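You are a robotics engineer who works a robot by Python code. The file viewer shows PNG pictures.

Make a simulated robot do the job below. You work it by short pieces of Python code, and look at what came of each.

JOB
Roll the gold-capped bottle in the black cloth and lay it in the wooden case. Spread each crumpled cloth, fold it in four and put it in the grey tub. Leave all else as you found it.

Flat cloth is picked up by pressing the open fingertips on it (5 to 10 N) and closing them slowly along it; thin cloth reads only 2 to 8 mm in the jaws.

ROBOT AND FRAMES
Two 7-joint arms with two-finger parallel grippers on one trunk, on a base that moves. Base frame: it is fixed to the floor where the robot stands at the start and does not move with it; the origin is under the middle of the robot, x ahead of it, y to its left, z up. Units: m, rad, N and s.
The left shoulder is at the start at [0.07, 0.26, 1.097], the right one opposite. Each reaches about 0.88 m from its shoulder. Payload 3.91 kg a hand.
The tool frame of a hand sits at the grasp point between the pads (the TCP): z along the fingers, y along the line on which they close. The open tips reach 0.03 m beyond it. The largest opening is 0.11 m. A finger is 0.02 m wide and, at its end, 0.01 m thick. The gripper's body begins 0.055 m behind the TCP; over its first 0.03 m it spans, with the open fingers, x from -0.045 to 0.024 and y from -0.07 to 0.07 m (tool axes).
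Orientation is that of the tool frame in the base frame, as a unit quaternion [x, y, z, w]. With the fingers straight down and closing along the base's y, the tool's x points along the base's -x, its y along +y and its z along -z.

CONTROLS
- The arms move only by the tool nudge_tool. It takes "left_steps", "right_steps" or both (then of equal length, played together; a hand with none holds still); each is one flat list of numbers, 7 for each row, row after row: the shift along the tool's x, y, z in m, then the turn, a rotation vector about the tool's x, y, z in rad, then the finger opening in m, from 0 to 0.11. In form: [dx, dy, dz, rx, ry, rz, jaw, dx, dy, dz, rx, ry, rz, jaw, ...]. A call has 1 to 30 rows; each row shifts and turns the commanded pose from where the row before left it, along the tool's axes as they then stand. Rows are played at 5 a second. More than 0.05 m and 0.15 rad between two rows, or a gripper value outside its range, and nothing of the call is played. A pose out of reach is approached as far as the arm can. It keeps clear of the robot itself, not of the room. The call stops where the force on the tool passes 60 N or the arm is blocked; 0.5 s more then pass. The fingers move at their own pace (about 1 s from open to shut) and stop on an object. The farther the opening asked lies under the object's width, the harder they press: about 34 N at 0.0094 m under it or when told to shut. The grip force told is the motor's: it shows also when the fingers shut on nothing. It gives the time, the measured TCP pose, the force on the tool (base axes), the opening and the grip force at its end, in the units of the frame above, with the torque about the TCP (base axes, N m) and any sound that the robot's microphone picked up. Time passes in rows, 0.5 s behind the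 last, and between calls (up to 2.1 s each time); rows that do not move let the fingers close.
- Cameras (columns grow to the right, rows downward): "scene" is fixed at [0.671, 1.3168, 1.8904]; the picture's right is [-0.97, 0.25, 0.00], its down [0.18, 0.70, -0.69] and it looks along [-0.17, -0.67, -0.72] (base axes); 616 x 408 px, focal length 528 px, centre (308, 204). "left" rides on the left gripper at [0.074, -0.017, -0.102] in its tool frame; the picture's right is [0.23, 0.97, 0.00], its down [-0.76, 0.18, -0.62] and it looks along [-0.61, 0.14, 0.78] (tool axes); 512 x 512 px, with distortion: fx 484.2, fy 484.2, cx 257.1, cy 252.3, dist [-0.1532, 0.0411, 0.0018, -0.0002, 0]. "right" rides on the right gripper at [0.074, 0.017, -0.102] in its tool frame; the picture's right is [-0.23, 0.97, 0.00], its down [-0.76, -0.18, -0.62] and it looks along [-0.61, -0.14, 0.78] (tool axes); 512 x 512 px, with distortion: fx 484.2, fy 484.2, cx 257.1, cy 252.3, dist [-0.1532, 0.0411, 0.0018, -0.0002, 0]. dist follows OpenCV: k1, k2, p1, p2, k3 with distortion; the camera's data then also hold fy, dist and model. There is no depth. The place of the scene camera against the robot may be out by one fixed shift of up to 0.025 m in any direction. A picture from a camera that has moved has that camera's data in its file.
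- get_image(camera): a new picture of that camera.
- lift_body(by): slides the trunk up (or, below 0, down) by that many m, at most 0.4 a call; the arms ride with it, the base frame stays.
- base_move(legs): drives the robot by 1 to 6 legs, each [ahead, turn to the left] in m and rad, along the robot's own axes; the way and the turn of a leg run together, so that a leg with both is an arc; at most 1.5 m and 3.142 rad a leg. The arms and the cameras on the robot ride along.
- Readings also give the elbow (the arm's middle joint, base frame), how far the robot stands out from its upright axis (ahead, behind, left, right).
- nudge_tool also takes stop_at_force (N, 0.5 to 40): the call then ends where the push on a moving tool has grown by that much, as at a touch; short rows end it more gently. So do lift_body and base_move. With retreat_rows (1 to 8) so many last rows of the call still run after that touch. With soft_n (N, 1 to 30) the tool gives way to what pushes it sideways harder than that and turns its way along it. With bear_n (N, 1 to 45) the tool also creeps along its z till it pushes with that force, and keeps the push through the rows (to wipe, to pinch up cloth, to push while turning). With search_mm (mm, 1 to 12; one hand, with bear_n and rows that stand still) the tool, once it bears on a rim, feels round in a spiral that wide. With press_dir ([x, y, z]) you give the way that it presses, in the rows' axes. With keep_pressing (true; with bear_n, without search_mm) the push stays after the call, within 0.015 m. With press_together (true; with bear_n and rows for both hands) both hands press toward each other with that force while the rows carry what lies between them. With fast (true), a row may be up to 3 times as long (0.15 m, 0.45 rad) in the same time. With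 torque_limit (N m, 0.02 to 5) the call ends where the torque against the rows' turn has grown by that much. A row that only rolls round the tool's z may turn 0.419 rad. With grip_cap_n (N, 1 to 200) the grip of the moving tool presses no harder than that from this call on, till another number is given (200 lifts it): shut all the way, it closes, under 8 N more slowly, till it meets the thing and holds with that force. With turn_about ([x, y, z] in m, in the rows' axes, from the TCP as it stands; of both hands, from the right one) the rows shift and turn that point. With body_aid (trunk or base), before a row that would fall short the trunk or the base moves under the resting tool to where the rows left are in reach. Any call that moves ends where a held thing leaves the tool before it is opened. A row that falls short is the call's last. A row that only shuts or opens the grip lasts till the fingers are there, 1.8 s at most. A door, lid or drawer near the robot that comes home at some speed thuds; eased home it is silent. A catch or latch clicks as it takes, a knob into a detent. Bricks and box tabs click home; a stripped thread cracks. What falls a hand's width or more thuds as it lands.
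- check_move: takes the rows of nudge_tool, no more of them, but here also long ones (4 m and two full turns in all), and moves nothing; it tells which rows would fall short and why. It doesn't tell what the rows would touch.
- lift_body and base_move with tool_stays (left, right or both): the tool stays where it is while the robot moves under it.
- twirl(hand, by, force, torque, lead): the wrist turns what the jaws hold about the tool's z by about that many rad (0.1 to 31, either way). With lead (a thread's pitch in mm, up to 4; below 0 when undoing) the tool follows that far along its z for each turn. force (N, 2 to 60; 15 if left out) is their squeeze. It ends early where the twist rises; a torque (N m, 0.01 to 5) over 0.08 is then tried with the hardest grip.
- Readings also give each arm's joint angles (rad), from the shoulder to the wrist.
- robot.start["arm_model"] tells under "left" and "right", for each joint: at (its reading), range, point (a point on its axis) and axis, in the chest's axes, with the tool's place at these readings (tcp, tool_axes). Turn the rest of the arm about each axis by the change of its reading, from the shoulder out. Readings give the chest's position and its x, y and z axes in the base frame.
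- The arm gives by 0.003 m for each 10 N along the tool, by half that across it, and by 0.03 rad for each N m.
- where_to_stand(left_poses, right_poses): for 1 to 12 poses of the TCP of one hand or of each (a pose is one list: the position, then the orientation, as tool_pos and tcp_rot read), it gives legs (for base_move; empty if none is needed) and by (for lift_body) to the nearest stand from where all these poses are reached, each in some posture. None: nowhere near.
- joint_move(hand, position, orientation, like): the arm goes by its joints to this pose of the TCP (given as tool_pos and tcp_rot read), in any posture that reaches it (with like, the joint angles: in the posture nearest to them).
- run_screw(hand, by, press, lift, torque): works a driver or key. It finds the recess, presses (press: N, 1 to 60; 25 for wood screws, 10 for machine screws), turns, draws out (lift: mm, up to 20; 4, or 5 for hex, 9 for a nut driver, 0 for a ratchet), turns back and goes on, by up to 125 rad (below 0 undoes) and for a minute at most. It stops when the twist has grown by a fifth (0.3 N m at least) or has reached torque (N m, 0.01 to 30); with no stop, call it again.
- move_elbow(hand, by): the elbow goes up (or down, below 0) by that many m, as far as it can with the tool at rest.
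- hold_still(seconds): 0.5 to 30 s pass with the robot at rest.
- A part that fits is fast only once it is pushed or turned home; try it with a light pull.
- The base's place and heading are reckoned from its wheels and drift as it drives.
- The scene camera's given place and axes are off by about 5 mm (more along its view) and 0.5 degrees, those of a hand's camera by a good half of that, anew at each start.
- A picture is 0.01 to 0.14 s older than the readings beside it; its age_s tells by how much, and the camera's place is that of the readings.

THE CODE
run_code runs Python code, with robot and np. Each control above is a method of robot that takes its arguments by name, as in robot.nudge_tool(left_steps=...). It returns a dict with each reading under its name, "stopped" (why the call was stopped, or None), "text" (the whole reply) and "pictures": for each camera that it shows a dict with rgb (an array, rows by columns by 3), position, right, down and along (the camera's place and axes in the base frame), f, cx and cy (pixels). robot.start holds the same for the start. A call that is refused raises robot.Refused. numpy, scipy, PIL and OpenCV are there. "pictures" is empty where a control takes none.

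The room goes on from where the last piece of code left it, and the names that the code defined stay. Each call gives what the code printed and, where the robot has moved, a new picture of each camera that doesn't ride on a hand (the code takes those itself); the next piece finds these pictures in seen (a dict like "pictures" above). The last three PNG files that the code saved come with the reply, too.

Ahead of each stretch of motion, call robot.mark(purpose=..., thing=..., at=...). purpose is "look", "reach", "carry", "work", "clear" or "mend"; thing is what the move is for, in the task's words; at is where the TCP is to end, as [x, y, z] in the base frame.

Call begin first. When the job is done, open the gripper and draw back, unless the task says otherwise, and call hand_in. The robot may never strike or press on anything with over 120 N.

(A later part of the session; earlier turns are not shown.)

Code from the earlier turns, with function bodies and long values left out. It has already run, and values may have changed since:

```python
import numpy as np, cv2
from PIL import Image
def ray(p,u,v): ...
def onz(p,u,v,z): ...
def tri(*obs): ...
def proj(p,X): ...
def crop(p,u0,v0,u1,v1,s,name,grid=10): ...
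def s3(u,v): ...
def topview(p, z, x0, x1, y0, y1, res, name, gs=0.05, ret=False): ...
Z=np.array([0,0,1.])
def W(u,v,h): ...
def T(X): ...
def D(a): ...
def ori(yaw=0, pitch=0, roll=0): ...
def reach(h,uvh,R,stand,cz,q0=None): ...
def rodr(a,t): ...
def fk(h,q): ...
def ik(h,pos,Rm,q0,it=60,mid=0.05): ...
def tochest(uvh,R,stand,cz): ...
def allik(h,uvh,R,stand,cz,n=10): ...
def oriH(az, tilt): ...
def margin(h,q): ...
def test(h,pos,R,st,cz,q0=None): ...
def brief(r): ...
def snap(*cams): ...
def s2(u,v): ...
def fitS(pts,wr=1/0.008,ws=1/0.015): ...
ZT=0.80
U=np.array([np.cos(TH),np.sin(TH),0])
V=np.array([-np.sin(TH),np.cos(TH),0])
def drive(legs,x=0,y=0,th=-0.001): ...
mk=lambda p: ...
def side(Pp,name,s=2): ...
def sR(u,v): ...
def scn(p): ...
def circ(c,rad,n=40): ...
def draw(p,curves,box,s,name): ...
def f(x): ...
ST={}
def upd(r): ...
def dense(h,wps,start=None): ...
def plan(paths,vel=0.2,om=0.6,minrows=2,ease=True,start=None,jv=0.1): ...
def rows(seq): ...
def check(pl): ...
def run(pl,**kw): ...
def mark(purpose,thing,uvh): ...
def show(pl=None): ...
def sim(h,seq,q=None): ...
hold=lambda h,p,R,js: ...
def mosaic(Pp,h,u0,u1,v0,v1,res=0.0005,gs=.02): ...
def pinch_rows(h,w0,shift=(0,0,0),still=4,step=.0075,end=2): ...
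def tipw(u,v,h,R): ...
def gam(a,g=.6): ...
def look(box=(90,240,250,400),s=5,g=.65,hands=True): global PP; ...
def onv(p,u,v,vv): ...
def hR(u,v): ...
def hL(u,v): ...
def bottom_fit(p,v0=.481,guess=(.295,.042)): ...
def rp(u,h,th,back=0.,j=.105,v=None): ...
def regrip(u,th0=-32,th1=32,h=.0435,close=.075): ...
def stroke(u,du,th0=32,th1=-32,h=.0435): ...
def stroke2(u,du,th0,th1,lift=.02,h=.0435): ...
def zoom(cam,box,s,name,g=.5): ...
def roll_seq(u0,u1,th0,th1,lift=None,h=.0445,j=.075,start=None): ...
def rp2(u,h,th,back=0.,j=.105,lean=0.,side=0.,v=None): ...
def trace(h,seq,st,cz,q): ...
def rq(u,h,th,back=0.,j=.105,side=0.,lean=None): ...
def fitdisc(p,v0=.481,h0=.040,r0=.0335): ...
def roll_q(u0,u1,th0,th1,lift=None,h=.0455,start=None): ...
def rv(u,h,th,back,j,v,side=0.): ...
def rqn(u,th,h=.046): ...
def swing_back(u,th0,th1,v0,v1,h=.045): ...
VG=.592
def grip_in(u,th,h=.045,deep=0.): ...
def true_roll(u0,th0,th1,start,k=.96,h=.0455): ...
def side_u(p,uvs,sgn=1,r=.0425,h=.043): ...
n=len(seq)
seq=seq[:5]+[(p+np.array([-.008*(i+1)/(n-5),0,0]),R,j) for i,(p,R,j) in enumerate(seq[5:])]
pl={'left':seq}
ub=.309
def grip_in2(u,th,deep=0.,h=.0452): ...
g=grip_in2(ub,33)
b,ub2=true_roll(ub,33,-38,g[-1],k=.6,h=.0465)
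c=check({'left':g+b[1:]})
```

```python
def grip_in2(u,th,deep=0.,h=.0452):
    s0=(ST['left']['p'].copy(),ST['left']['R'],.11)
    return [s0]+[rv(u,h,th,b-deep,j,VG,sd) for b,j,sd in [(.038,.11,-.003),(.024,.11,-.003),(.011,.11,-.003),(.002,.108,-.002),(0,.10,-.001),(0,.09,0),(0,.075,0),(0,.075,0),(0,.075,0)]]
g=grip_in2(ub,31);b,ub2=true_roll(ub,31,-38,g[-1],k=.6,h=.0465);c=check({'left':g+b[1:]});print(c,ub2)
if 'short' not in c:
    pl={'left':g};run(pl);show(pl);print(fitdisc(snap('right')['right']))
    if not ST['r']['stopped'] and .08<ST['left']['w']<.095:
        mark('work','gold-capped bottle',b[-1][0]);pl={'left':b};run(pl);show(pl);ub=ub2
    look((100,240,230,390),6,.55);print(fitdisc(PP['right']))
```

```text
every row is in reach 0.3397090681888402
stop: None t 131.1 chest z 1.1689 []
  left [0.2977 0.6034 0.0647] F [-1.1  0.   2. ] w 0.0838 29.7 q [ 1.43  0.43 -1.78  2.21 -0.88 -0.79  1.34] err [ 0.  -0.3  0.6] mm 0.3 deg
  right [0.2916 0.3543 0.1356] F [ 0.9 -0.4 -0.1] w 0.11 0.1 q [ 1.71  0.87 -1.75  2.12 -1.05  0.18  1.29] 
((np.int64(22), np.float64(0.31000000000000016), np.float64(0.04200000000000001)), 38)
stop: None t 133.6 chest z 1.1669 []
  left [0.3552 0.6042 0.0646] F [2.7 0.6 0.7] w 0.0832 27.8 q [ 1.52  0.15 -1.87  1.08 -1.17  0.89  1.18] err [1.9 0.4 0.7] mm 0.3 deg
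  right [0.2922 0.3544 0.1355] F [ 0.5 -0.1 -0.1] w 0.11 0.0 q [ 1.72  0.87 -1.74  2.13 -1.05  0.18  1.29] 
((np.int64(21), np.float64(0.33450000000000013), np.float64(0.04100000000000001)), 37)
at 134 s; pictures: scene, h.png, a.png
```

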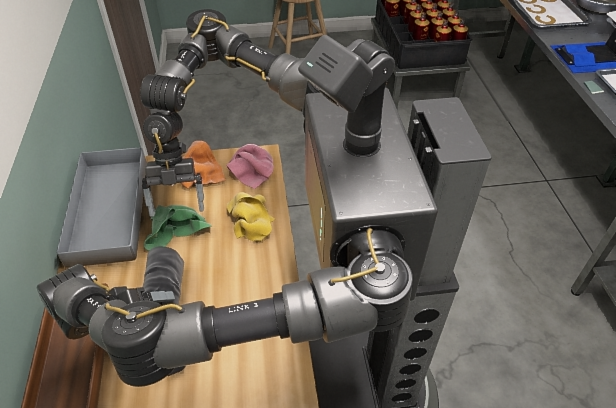

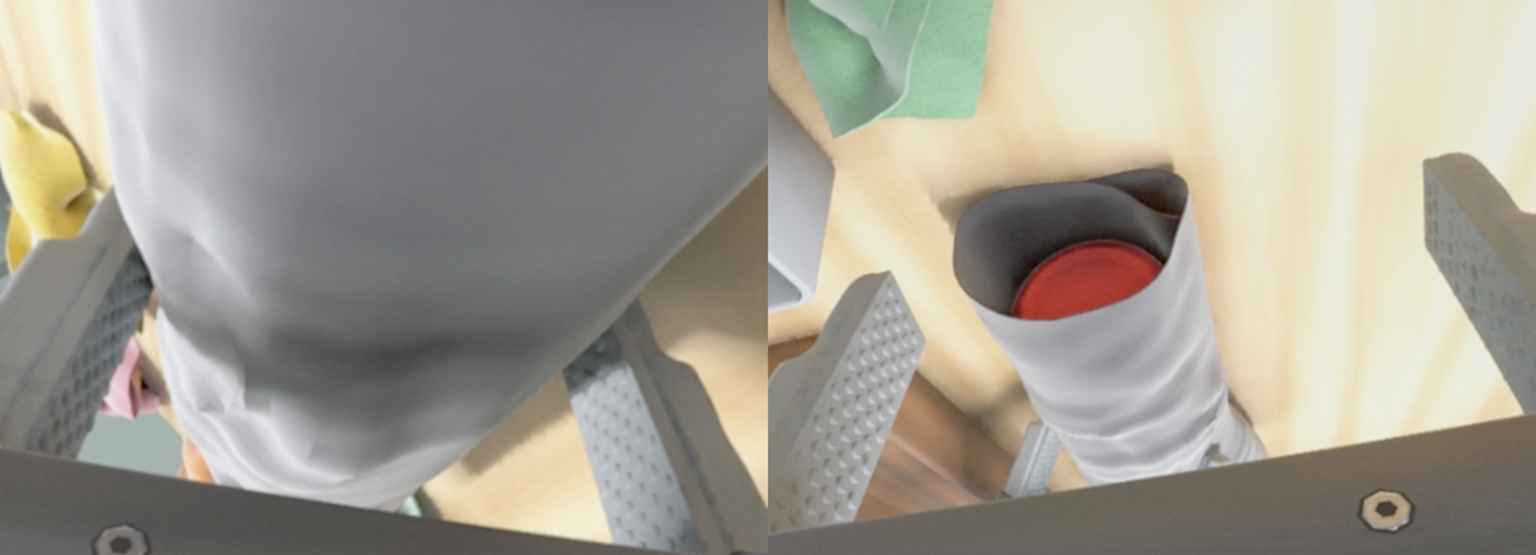

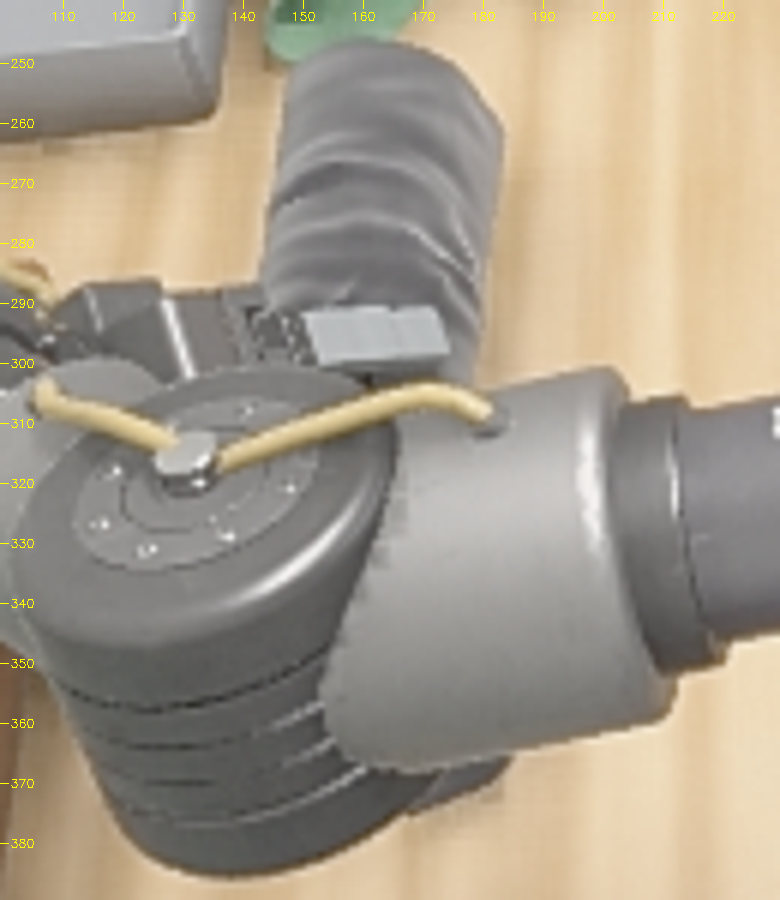

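```python
def rw(u,h,th,back,j,v,lean,side=0.): return rp2(u,h,th,back+.003,j,lean,side,v)
seq=[(ST['left']['p'].copy(),ST['left']['R'],.075),rv(ub,.046,-38,0,.09,VG,-.001),rv(ub,.046,-38,0,.098,VG,-.004),rv(ub,.046,-38,.004,.098,VG,-.004),rv(ub,.046,-38,.018,.102,VG,-.003)]
for s_,bk in zip([.04,.15,.265,.38,.495,.61,.725,.84,.95,1],[.032,.042,.046,.048,.048,.048,.048,.047,.045,.042]):
    seq.append(rw(ub-.003*s_,.045,-38+70*s_,bk,.11,VG-.005*s_,28-10*s_,-.003*s_))
pl={'left':seq};c=check(pl);print(c)
if 'short' not in c:
    mark('reach','gold-capped bottle',rw(ub,.045,32,0,0,VG,18)[0]);run(pl);show(pl)
    look((100,240,230,390),6,.55);print(fitdisc(PP['right']))
```

```text
every row is in reach
stop: None t 136.9 chest z 1.1668 []
  left [0.2995 0.6071 0.0967] F [ 0.2  0.  -0.3] w 0.11 0.1 q [ 1.66  0.22 -1.86  2.25 -1.21 -0.72  1.87] err [-0.9 -0.6 -0.7] mm 0.6 deg
  right [0.292  0.3545 0.1355] F [ 0.5  0.1 -0.1] w 0.11 0.1 q [ 1.72  0.87 -1.74  2.13 -1.05  0.18  1.29] 
((np.int64(21), np.float64(0.3310000000000002), np.float64(0.04100000000000001)), 37)
at 137 s; pictures: scene, h.png, a.png
```

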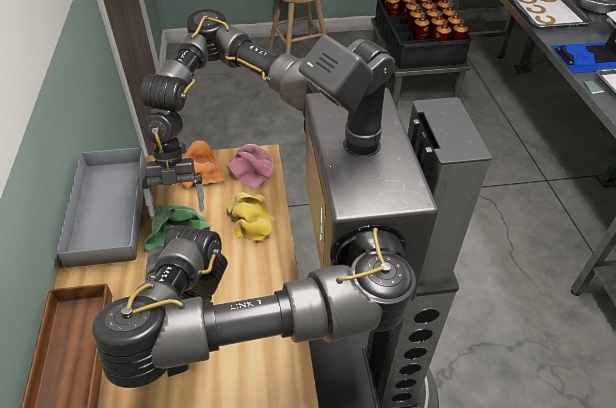

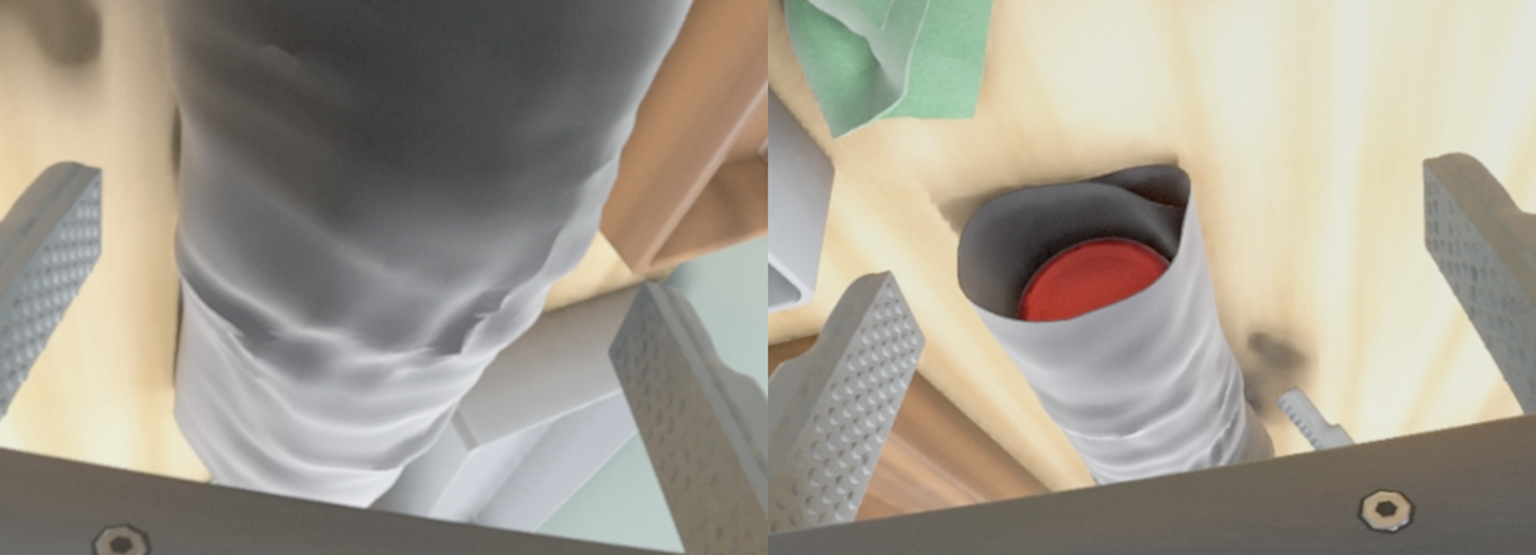

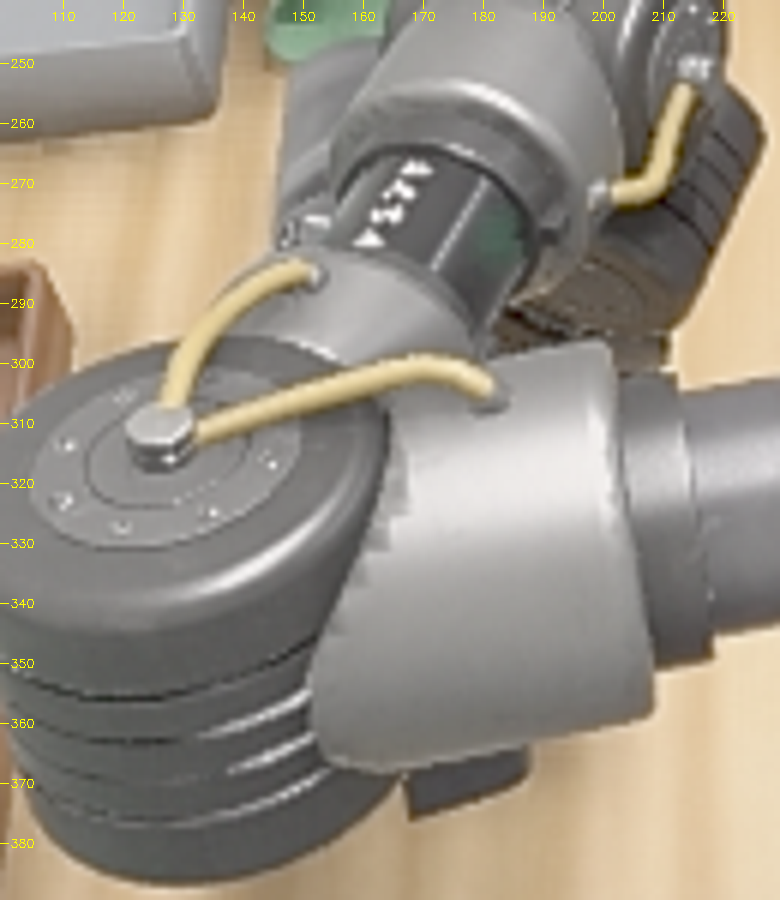

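```python
print(side_u(PP['left'],[hL(*uv) for uv in [(165,5),(177,100),(178,220),(180,320)]]))
print(side_u(PP['right'],[hR(*uv) for uv in [(1205,290),(1240,370),(1268,430)]]),side_u(PP['right'],[hR(*uv) for uv in [(995,340),(1040,400),(1080,460)]],-1))
print(T(onz(PP['scene'],167.5,376,ZT)),T(onz(PP['right'],*hR(1178,165),ZT+.003)))
```

```text
[(np.float64(0.643), np.float64(0.3227)), (np.float64(0.624), np.float64(0.325)), (np.float64(0.594), np.float64(0.3249)), (np.float64(0.558), np.float64(0.3248))]
[(np.float64(0.48), np.float64(0.3312)), (np.float64(0.553), np.float64(0.3248)), (np.float64(0.635), np.float64(0.3167))] [(np.float64(0.486), np.float64(0.3261)), (np.float64(0.546), np.float64(0.3279)), (np.float64(0.632), np.float64(0.3329))]
[0.31587344 0.7468078  0.        ] [0.28947591 0.4519822  0.003     ]
at 137 s; pictures: none, as the robot has not moved
```

```python
ub=.330;VG=.587;LN=18
g=[(ST['left']['p'].copy(),ST['left']['R'],.11)]+[rw(ub,.0452,31,b,j,VG,LN,sd) for b,j,sd in [(.036,.11,-.004),(.022,.11,-.004),(.009,.11,-.004),(.001,.11,-.003),(0,.102,-.002),(-.003,.095,-.001),(-.006,.091,0),(-.006,.07,0),(-.006,.07,0),(-.006,.07,0)]]
lf=[g[-1]]+[rw(ub,.0452+l,31,-.006,.07,VG,LN) for l in (.003,.010,.02,.03,.036)]
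c=check({'left':g+lf[1:]});print(c)
if 'short' not in c:
    mark('reach','gold-capped bottle',g[-1][0]);pl={'left':g};run(pl);show(pl)
    if not ST['r']['stopped'] and .08<ST['left']['w']<.095:
        mark('carry','gold-capped bottle',rw(.53,.049,31,-.006,.07,.69,LN)[0]);pl={'left':lf};run(pl);show(pl)
    look((100,240,230,390),6,.55);print(fitdisc(PP['right'],h0=.08))
```

```text
every row is in reach
stop: None t 139.6 chest z 1.1669 []
  left [0.3209 0.5931 0.0611] F [ 1.4 -0.5  0.8] w 0.0838 34.3 q [ 1.55  0.24 -1.86  2.1  -1.11 -0.75  1.66] err [0.2 0.3 0.4] mm 0.2 deg
  right [0.2921 0.3543 0.1354] F [0.6 0.1 0.1] w 0.11 0.1 q [ 1.72  0.87 -1.74  2.13 -1.05  0.18  1.29] 
stop: None t 141.3 chest z 1.1677 []
  left [0.3213 0.5935 0.0966] F [ -0.1   0.1 -10.2] w 0.0838 33.8 q [ 1.64  0.23 -1.83  2.15 -1.15 -0.67  1.75] err [ 0.6  0.6 -0.1] mm 0.2 deg
  right [0.2927 0.3546 0.1352] F [0.2 0.3 0.3] w 0.11 0.1 q [ 1.72  0.87 -1.74  2.13 -1.05  0.18  1.29] 
((np.int64(-20), np.float64(0.33150000000000013), np.float64(0.04600000000000001)), 43)
at 141 s; pictures: scene, h.png, a.png
```

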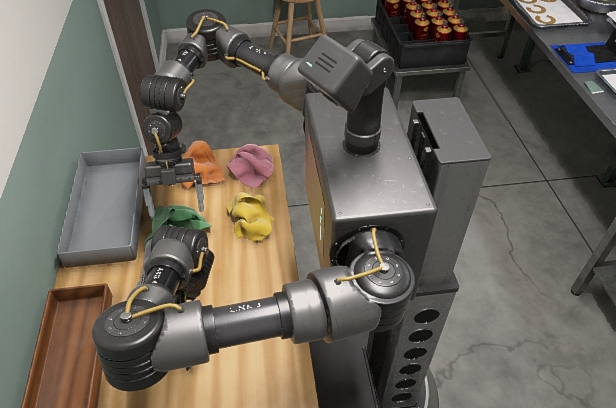

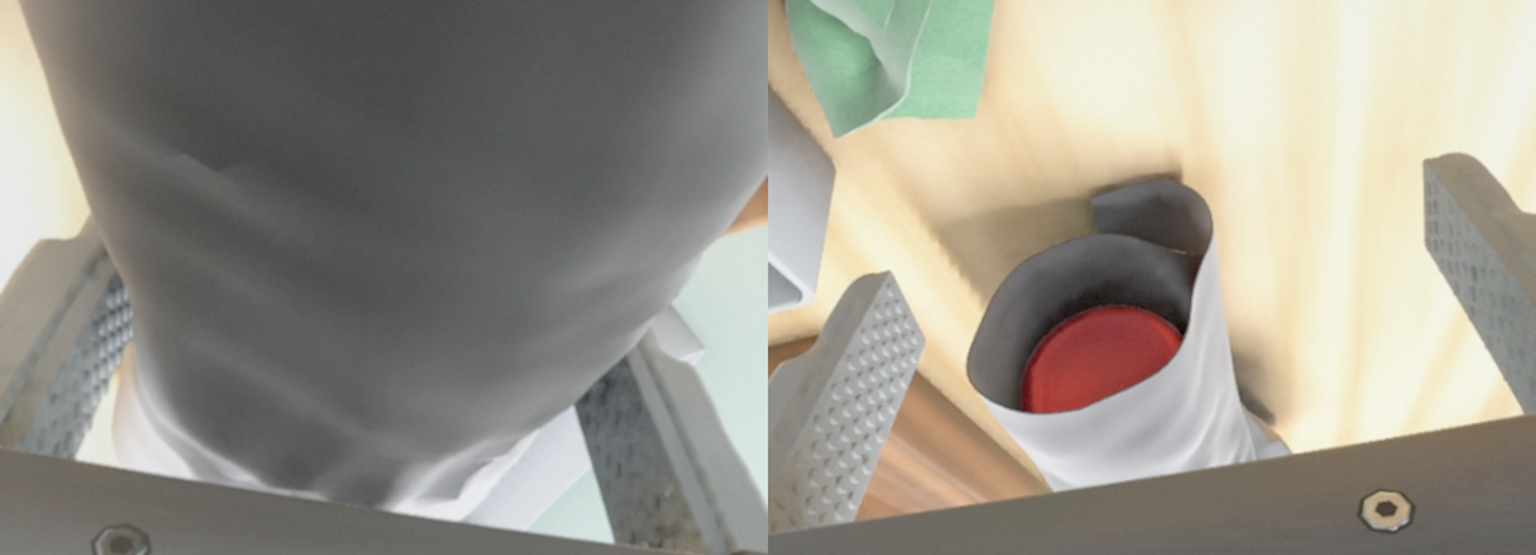

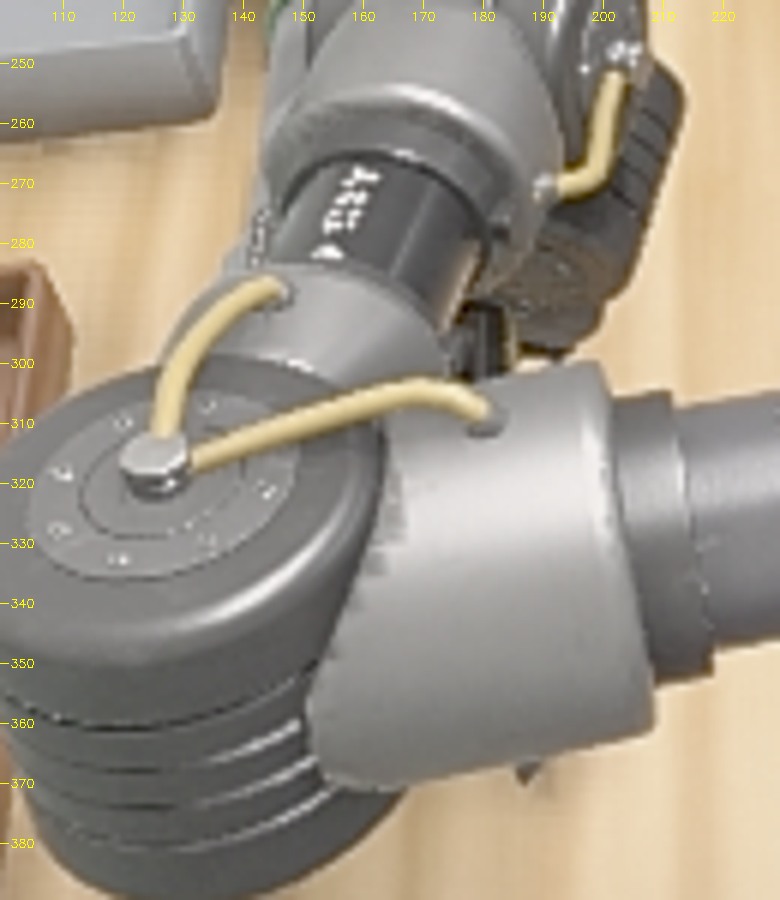

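```python
VC=.688
hv=rw(.531,.145,26,-.006,.07,VC,LN)
pl=plan({'left':[rw(.345,.135,31,-.006,.07,.595,LN),rw(.44,.158,29,-.006,.07,.66,LN),hv]},vel=.14,start={'left':lf[-1]})
c=check(pl);print(len(pl['left']),c)
if 'short' not in c:
    run(pl);show(pl);look((10,260,160,408),6,.6)
```

```text
12 every row is in reach
stop: None t 144.6 chest z 1.168 []
  left [0.5222 0.6946 0.1625] F [ -0.2   0.  -10.2] w 0.0836 34.3 q [ 1.71  0.43 -1.74  1.46 -0.97 -0.08  0.96] err [-0.9  0.7  1.3] mm 0.3 deg
  right [0.293  0.3546 0.135 ] F [ 0.3  0.2 -0.3] w 0.11 0.0 q [ 1.72  0.87 -1.74  2.12 -1.05  0.18  1.29]
at 145 s; pictures: scene, h.png, a.png
```

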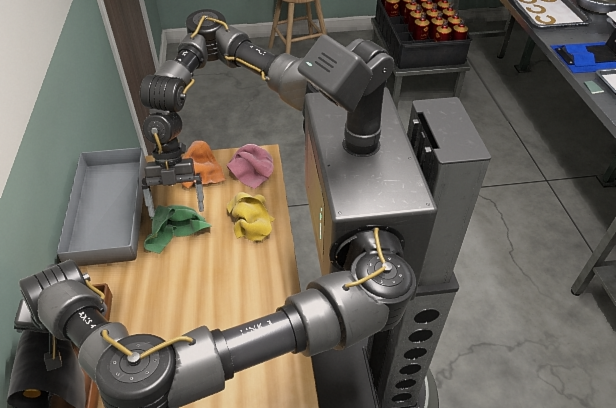

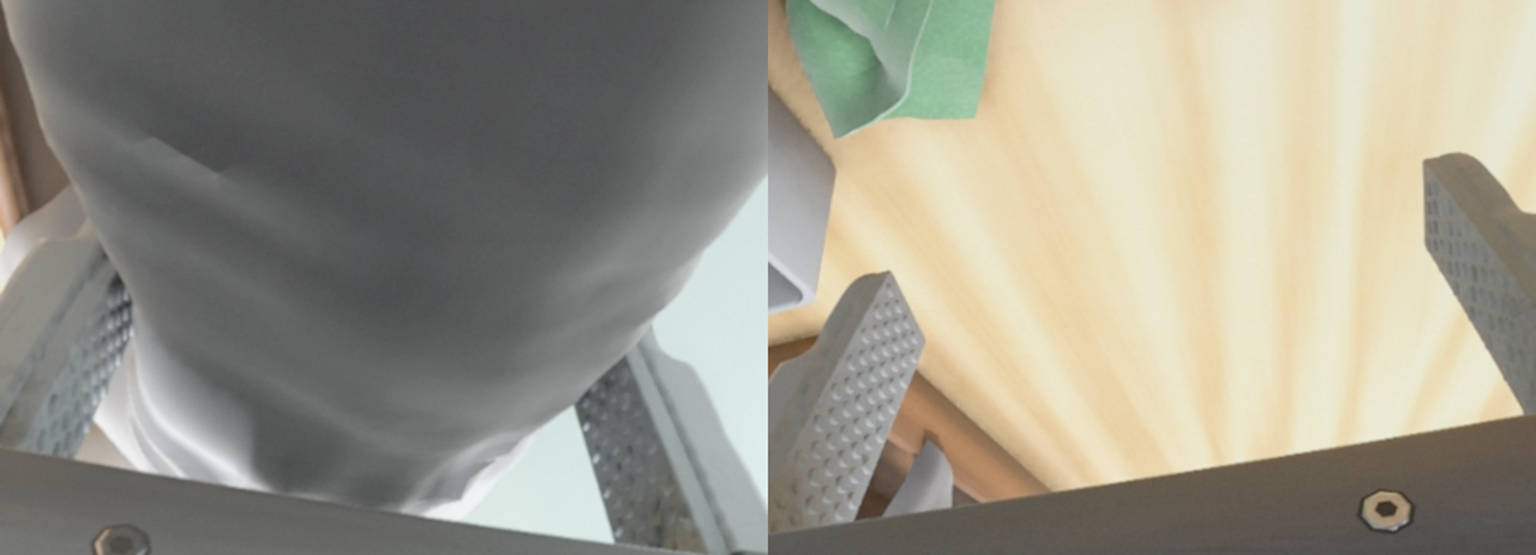

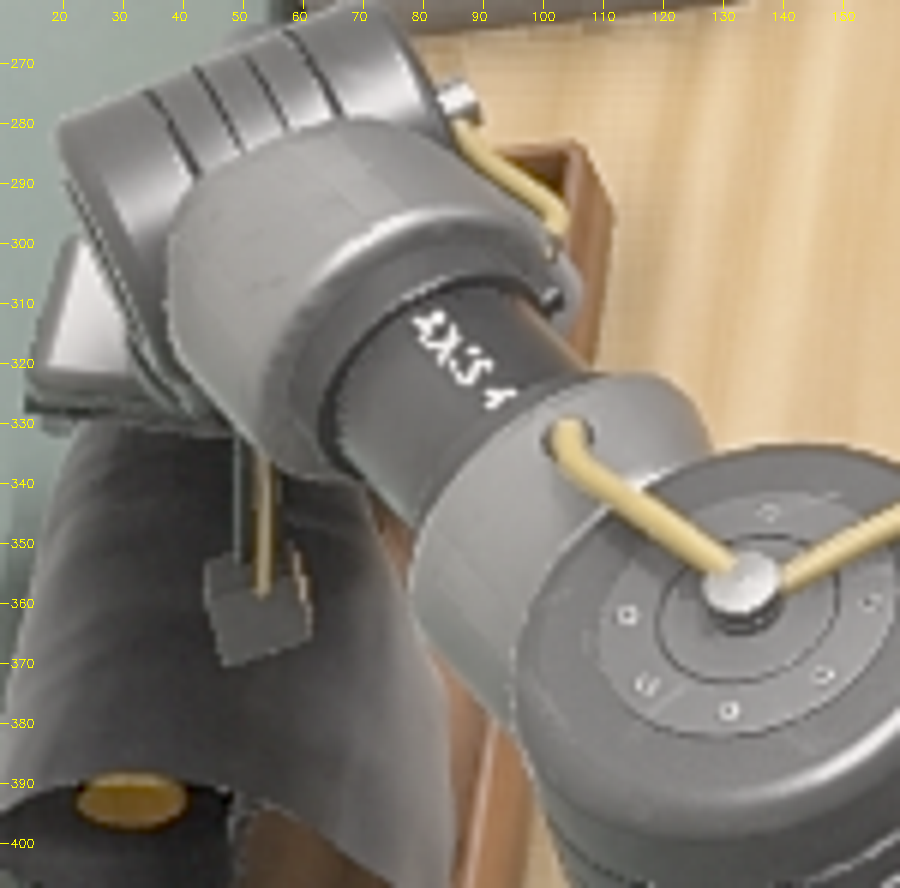

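```python
for h in (.05,.07,.09,.11): print(h,T(onz(PP['scene'],84,407,ZT+h)).round(3),T(onz(PP['scene'],84,385,ZT+h)).round(3))
print('cap',T(onz(PP['scene'],31.5,393,ZT+.145)).round(3), T(onz(PP['scene'],31.5,393,ZT+.135)).round(3))
for vv in (.53,.545,.56): print(onv(PP['right'],*hR(928,440),vv).round(3),onv(PP['right'],*hR(952,470),vv).round(3))
print('case foot',T(onz(PP['right'],*hR(920,372),ZT)).round(3),T(onz(PP['right'],*hR(1050,490),ZT)).round(3))
zoom('scene',(0,330,110,408),9,'a.png',.55)
```

```text
0.05 [0.466 0.815 0.05 ] [0.473 0.768 0.05 ]
0.07 [0.459 0.824 0.07 ] [0.466 0.778 0.07 ]
0.09 [0.452 0.833 0.09 ] [0.458 0.789 0.09 ]
0.11 [0.445 0.842 0.11 ] [0.451 0.799 0.11 ]
cap [0.531 0.819 0.145] [0.535 0.814 0.135]
[0.43  0.53  0.061] [0.418 0.53  0.078]
[0.439 0.545 0.054] [0.425 0.545 0.072]
[0.447 0.56  0.047] [0.433 0.56  0.065]
case foot [0.458 0.569 0.   ] [0.459 0.793 0.   ]
at 145 s; pictures: a.png
```

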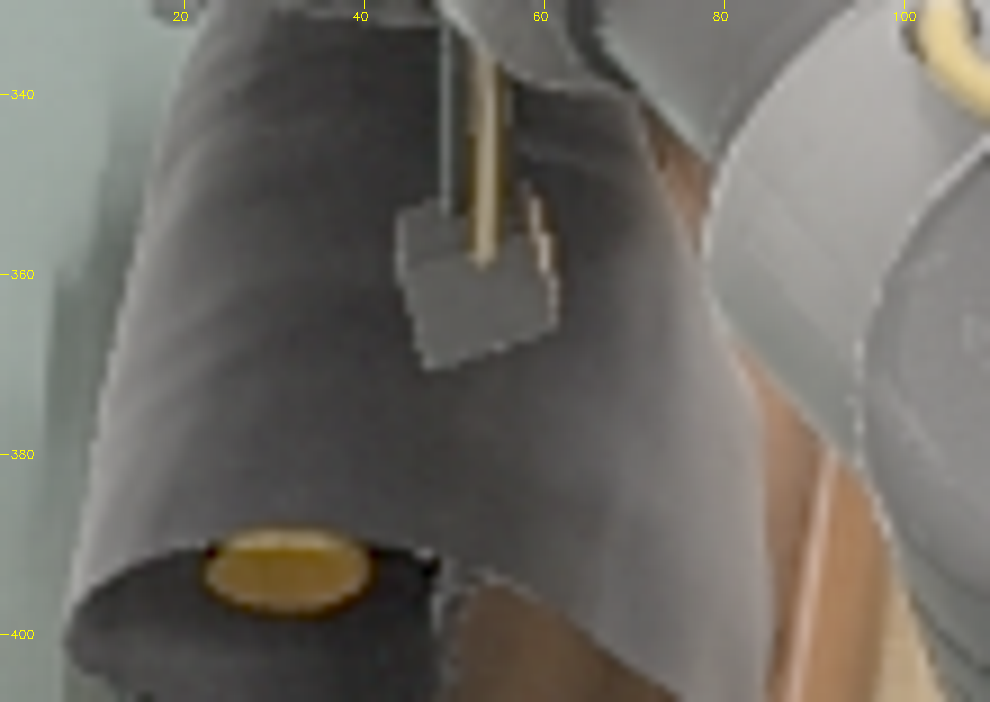

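```python
hv2=rw(.538,.178,46,-.006,.07,VC,LN)
pl=plan({'left':[hv2]},vel=.08,om=.45,start={'left':hv})
c=check(pl);print(len(pl['left']),c)
if 'short' not in c:
    run(pl);show(pl);look((0,260,150,408),6,.6)
```

```text
6 every row is in reach
stop: None t 146.0 chest z 1.1679 []
  left [0.5239 0.6947 0.192 ] F [ 0.  -0.1 -9.9] w 0.0838 34.4 q [ 1.7   0.53 -1.76  1.72 -0.77 -0.47  0.92] err [-1.1  0.8  1.4] mm 0.3 deg
  right [0.2929 0.3547 0.135 ] F [ 0.7  0.2 -0.1] w 0.11 0.1 q [ 1.72  0.87 -1.74  2.12 -1.05  0.18  1.29]
at 146 s; pictures: scene, h.png, a.png
```

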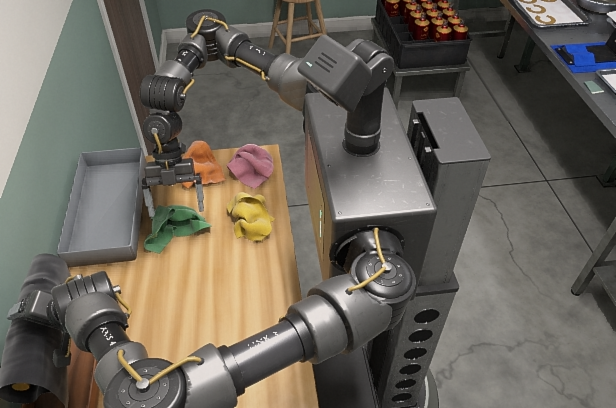

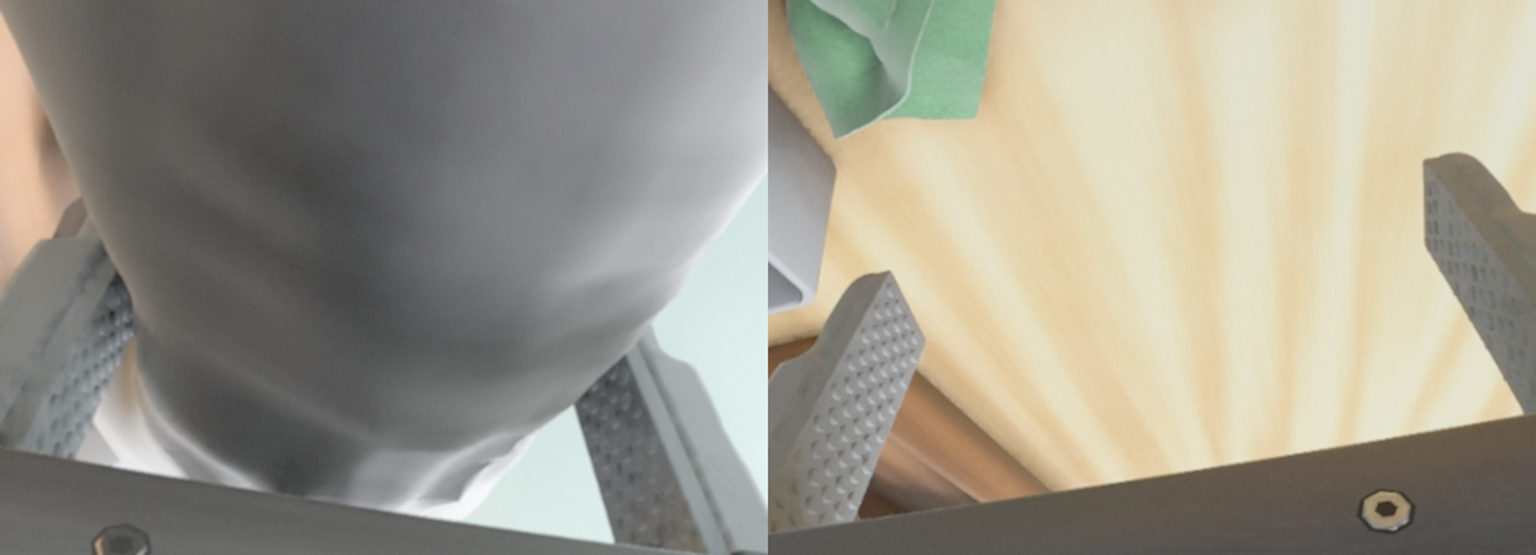

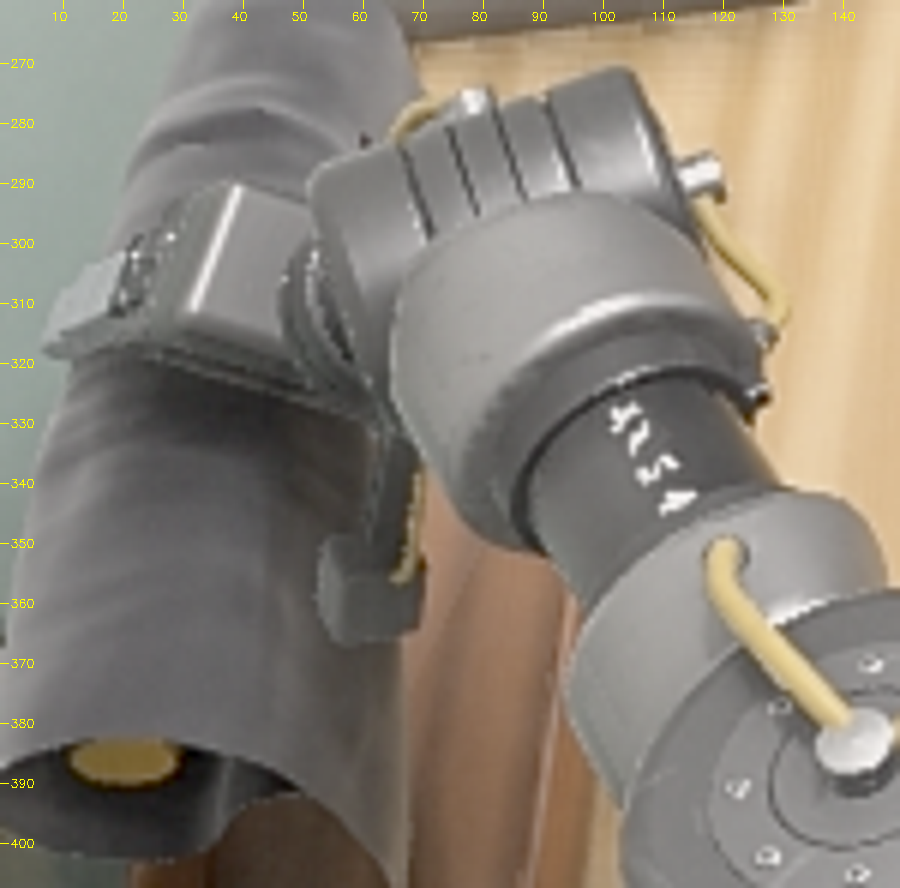

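```python
lo=rw(.532,.064,25,-.006,.07,VC,LN)
pl=plan({'left':[rw(.538,.105,44,-.006,.07,VC,LN),rw(.535,.08,34,-.006,.07,VC,LN),lo]},vel=.07,om=.35,start={'left':hv2})
c=check(pl);print(len(pl['left']),c)
if 'short' not in c:
    run(pl);show(pl)
    if not ST['r']['stopped'] and ST['left']['F'][2]<-8:
        pl=plan({'left':[rw(.530,.040,23,-.006,.07,VC,LN)]},vel=.02,ease=False,start={'left':lo});run(pl,stop_at_force=7);show(pl)
    look((0,260,150,408),6,.6)
```

```text
12 every row is in reach
stop: None t 149.2 chest z 1.168 []
  left [0.5237 0.6947 0.0821] F [  0.1   0.3 -10.1] w 0.0836 33.8 q [ 1.57  0.42 -1.78  1.39 -0.85 -0.13  0.89] err [-0.6  0.8  1.7] mm 0.2 deg
  right [0.293  0.3548 0.135 ] F [ 0.5  0.2 -0.3] w 0.11 0.1 q [ 1.72  0.87 -1.74  2.12 -1.05  0.18  1.29] 
stop: stopped in row 6 (left hand): the force on the tool changed by as much as was asked; the commanded pose now lies on the row's line, as far along as the tool got t 151.0 chest z 1.1679 []
  left [0.5226 0.6945 0.0685] F [ 0.3 -0.2 -6.9] w 0.0836 33.8 q [ 1.55  0.41 -1.78  1.36 -0.84 -0.12  0.87] err [-0.3  0.6 11.9] mm 1.0 deg
  right [0.2926 0.3545 0.135 ] F [0.8 0.  0. ] w 0.11 0.2 q [ 1.72  0.87 -1.74  2.12 -1.05  0.18  1.29]
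at 151 s; pictures: scene, h.png, a.png
```

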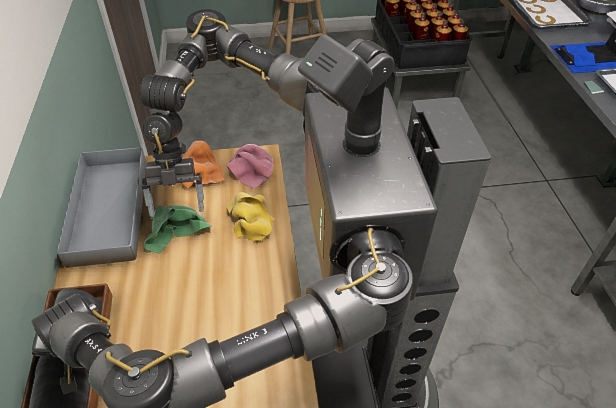

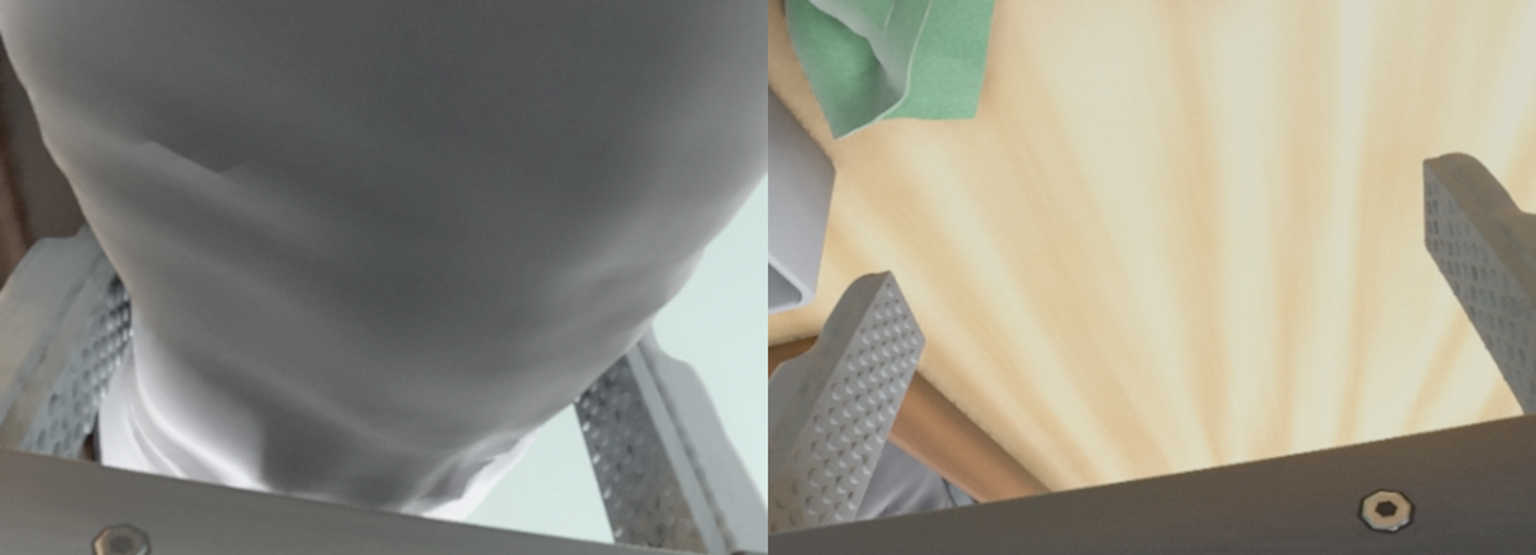

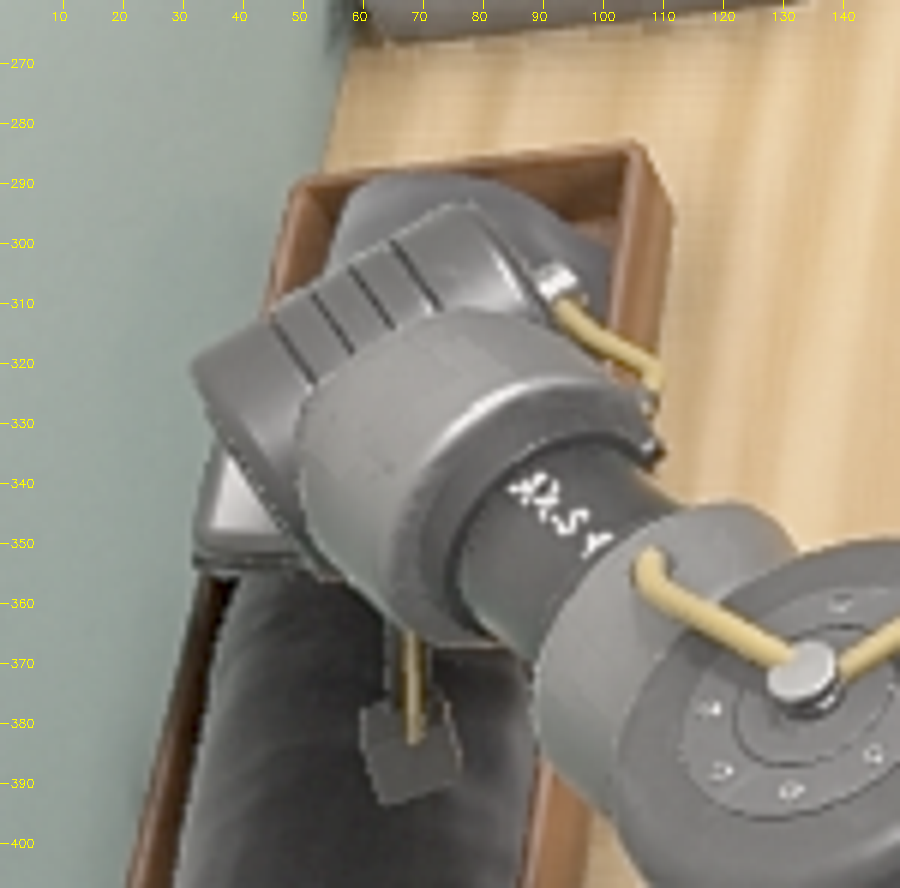

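```python
p=ST['left']['p'].copy();R=ST['left']['R']
def tv(R,a): x=R.apply(a); return np.array([x@U,x@V,x@Z])
zt=tv(R,[0,0,1]);yt=tv(R,[0,1,0]);yt=yt*np.sign(yt[0])
p1=p-[0,0,.0012];p2=p1+yt*.002
seq=[(p,R,.07),(p1,R,.07),(p1+yt*.001,R,.088),(p2,R,.094),(p2,R,.094),(p2-zt*.006,R,.094),(p2-zt*.02,R,.094),(p2-zt*.042,R,.094)]
t=plan({'left':[(p2-zt*.08,R,.094),((.42,.83,.22),ori(-90,8,-5),.06)]},vel=.17,start={'left':seq[-1]})
pl={'left':seq+t['left'][1:]};c=check(pl);print(len(pl['left']),c)
if 'short' not in c:
    mark('clear','gold-capped bottle',pl['left'][-1][0]);run(pl);show(pl);look((0,260,150,408),6,.6)
```

```text
15 every row is in reach
stop: None t 155.6 chest z 1.1687 []
  left [0.4209 0.8287 0.2207] F [ 0.2 -0.1 -0.3] w 0.06 0.1 q [ 2.06  0.58 -2.02  1.67 -1.22  0.3   1.09] err [ 0.9 -1.3  0.7] mm 0.6 deg
  right [0.292  0.3544 0.1354] F [0.5 0.1 0. ] w 0.11 0.1 q [ 1.71  0.87 -1.75  2.12 -1.05  0.18  1.29]
at 156 s; pictures: scene, h.png, a.png
```

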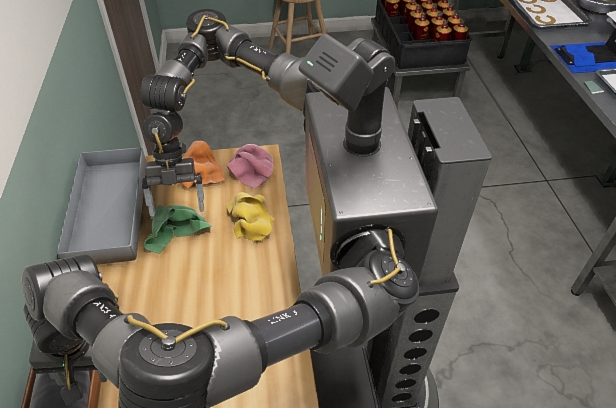

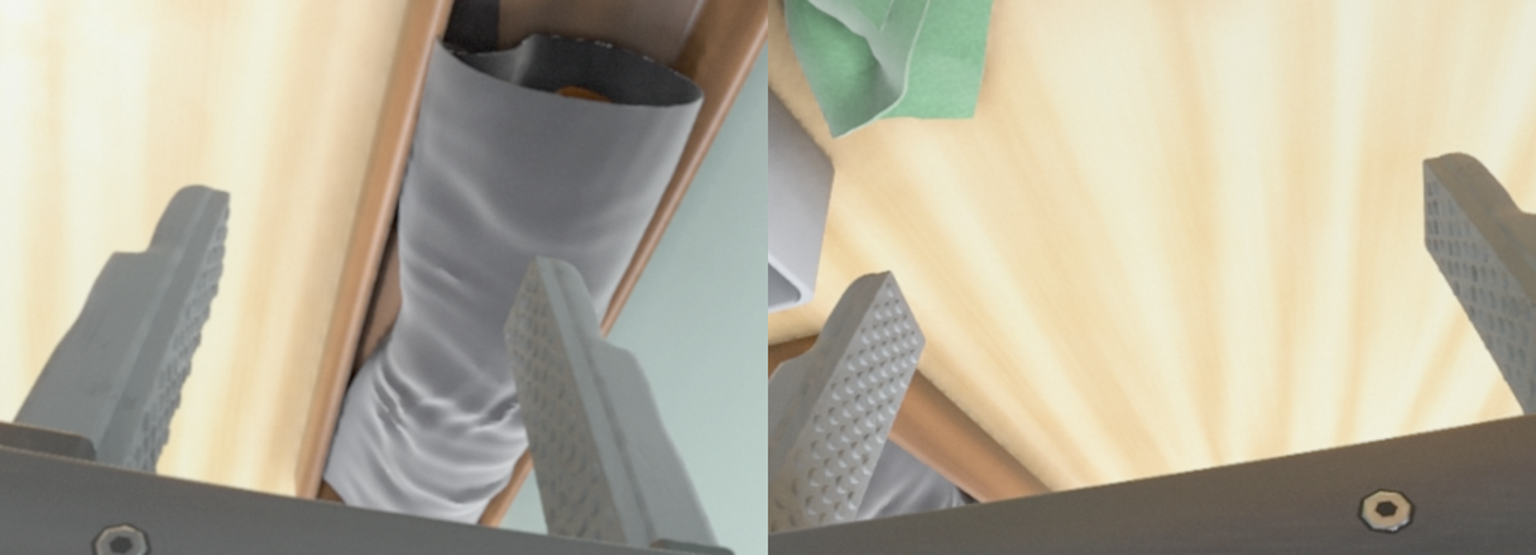

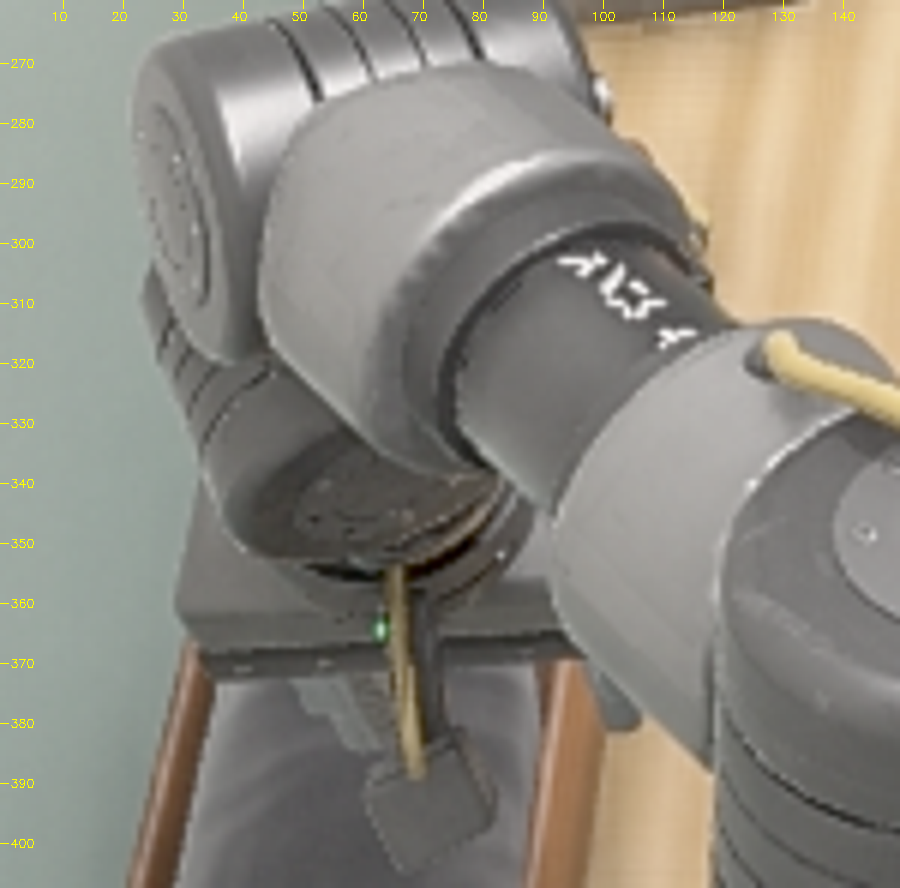

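```python
mark('reach','green cloth',(.29,.25,.20))
r=upd(robot.base_move(legs=[[-0.06,0.0]]));print(T([*r['robot x, y, heading'][:2],ZT]))
pl=plan({'right':[((.29,.19,.20),ori(90,0,0),.06)],'left':[((.29,.55,.21),ori(-90,0,-8),.06)]},vel=.2)
c=check(pl);print(len(pl['left']),c)
def hands(g=.8,s=1.8):
    a=np.hstack([PP[h]['rgb'][:375] for h in('left','right')]);Image.fromarray(gam(a,g)).resize((int(1024*s),int(375*s)),Image.BICUBIC).save('h.png')
def look(box=None,s=5,g=.8):
    global PP
    PP=snap();PP['scene']=scn(PP['scene']);hands(g)
    if box: q=dict(PP['scene']);q['rgb']=gam(q['rgb'],g);crop(q,*box,s,'a.png',10 if s>=5 else 20)
def hL(u,v): return (u+.5)/1.8-.5,(v+.5)/1.8-.5
def hR(u,v): return (u+.5)/1.8-.5-512,(v+.5)/1.8-.5
if 'short' not in c:
    run(pl);show(pl);look()
```

```text
[-0.21995746  0.56574418  0.        ]
10 every row is in reach
stop: None t 159.5 chest z 1.1697 []
  left [0.2929 0.5494 0.2083] F [ 0.   0.  -0.3] w 0.06 0.0 q [ 1.96  0.02 -1.82  1.55 -1.19  0.4   1.58] err [ 2.9 -0.6 -1.7] mm 0.4 deg
  right [0.293  0.1901 0.1987] F [0.3 0.1 0.3] w 0.0592 0.0 q [ 2.14  0.79 -2.17  1.79 -1.32  0.34  0.92] err [ 3.   0.1 -1.3] mm 0.4 deg
at 160 s; pictures: scene, h.png
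```

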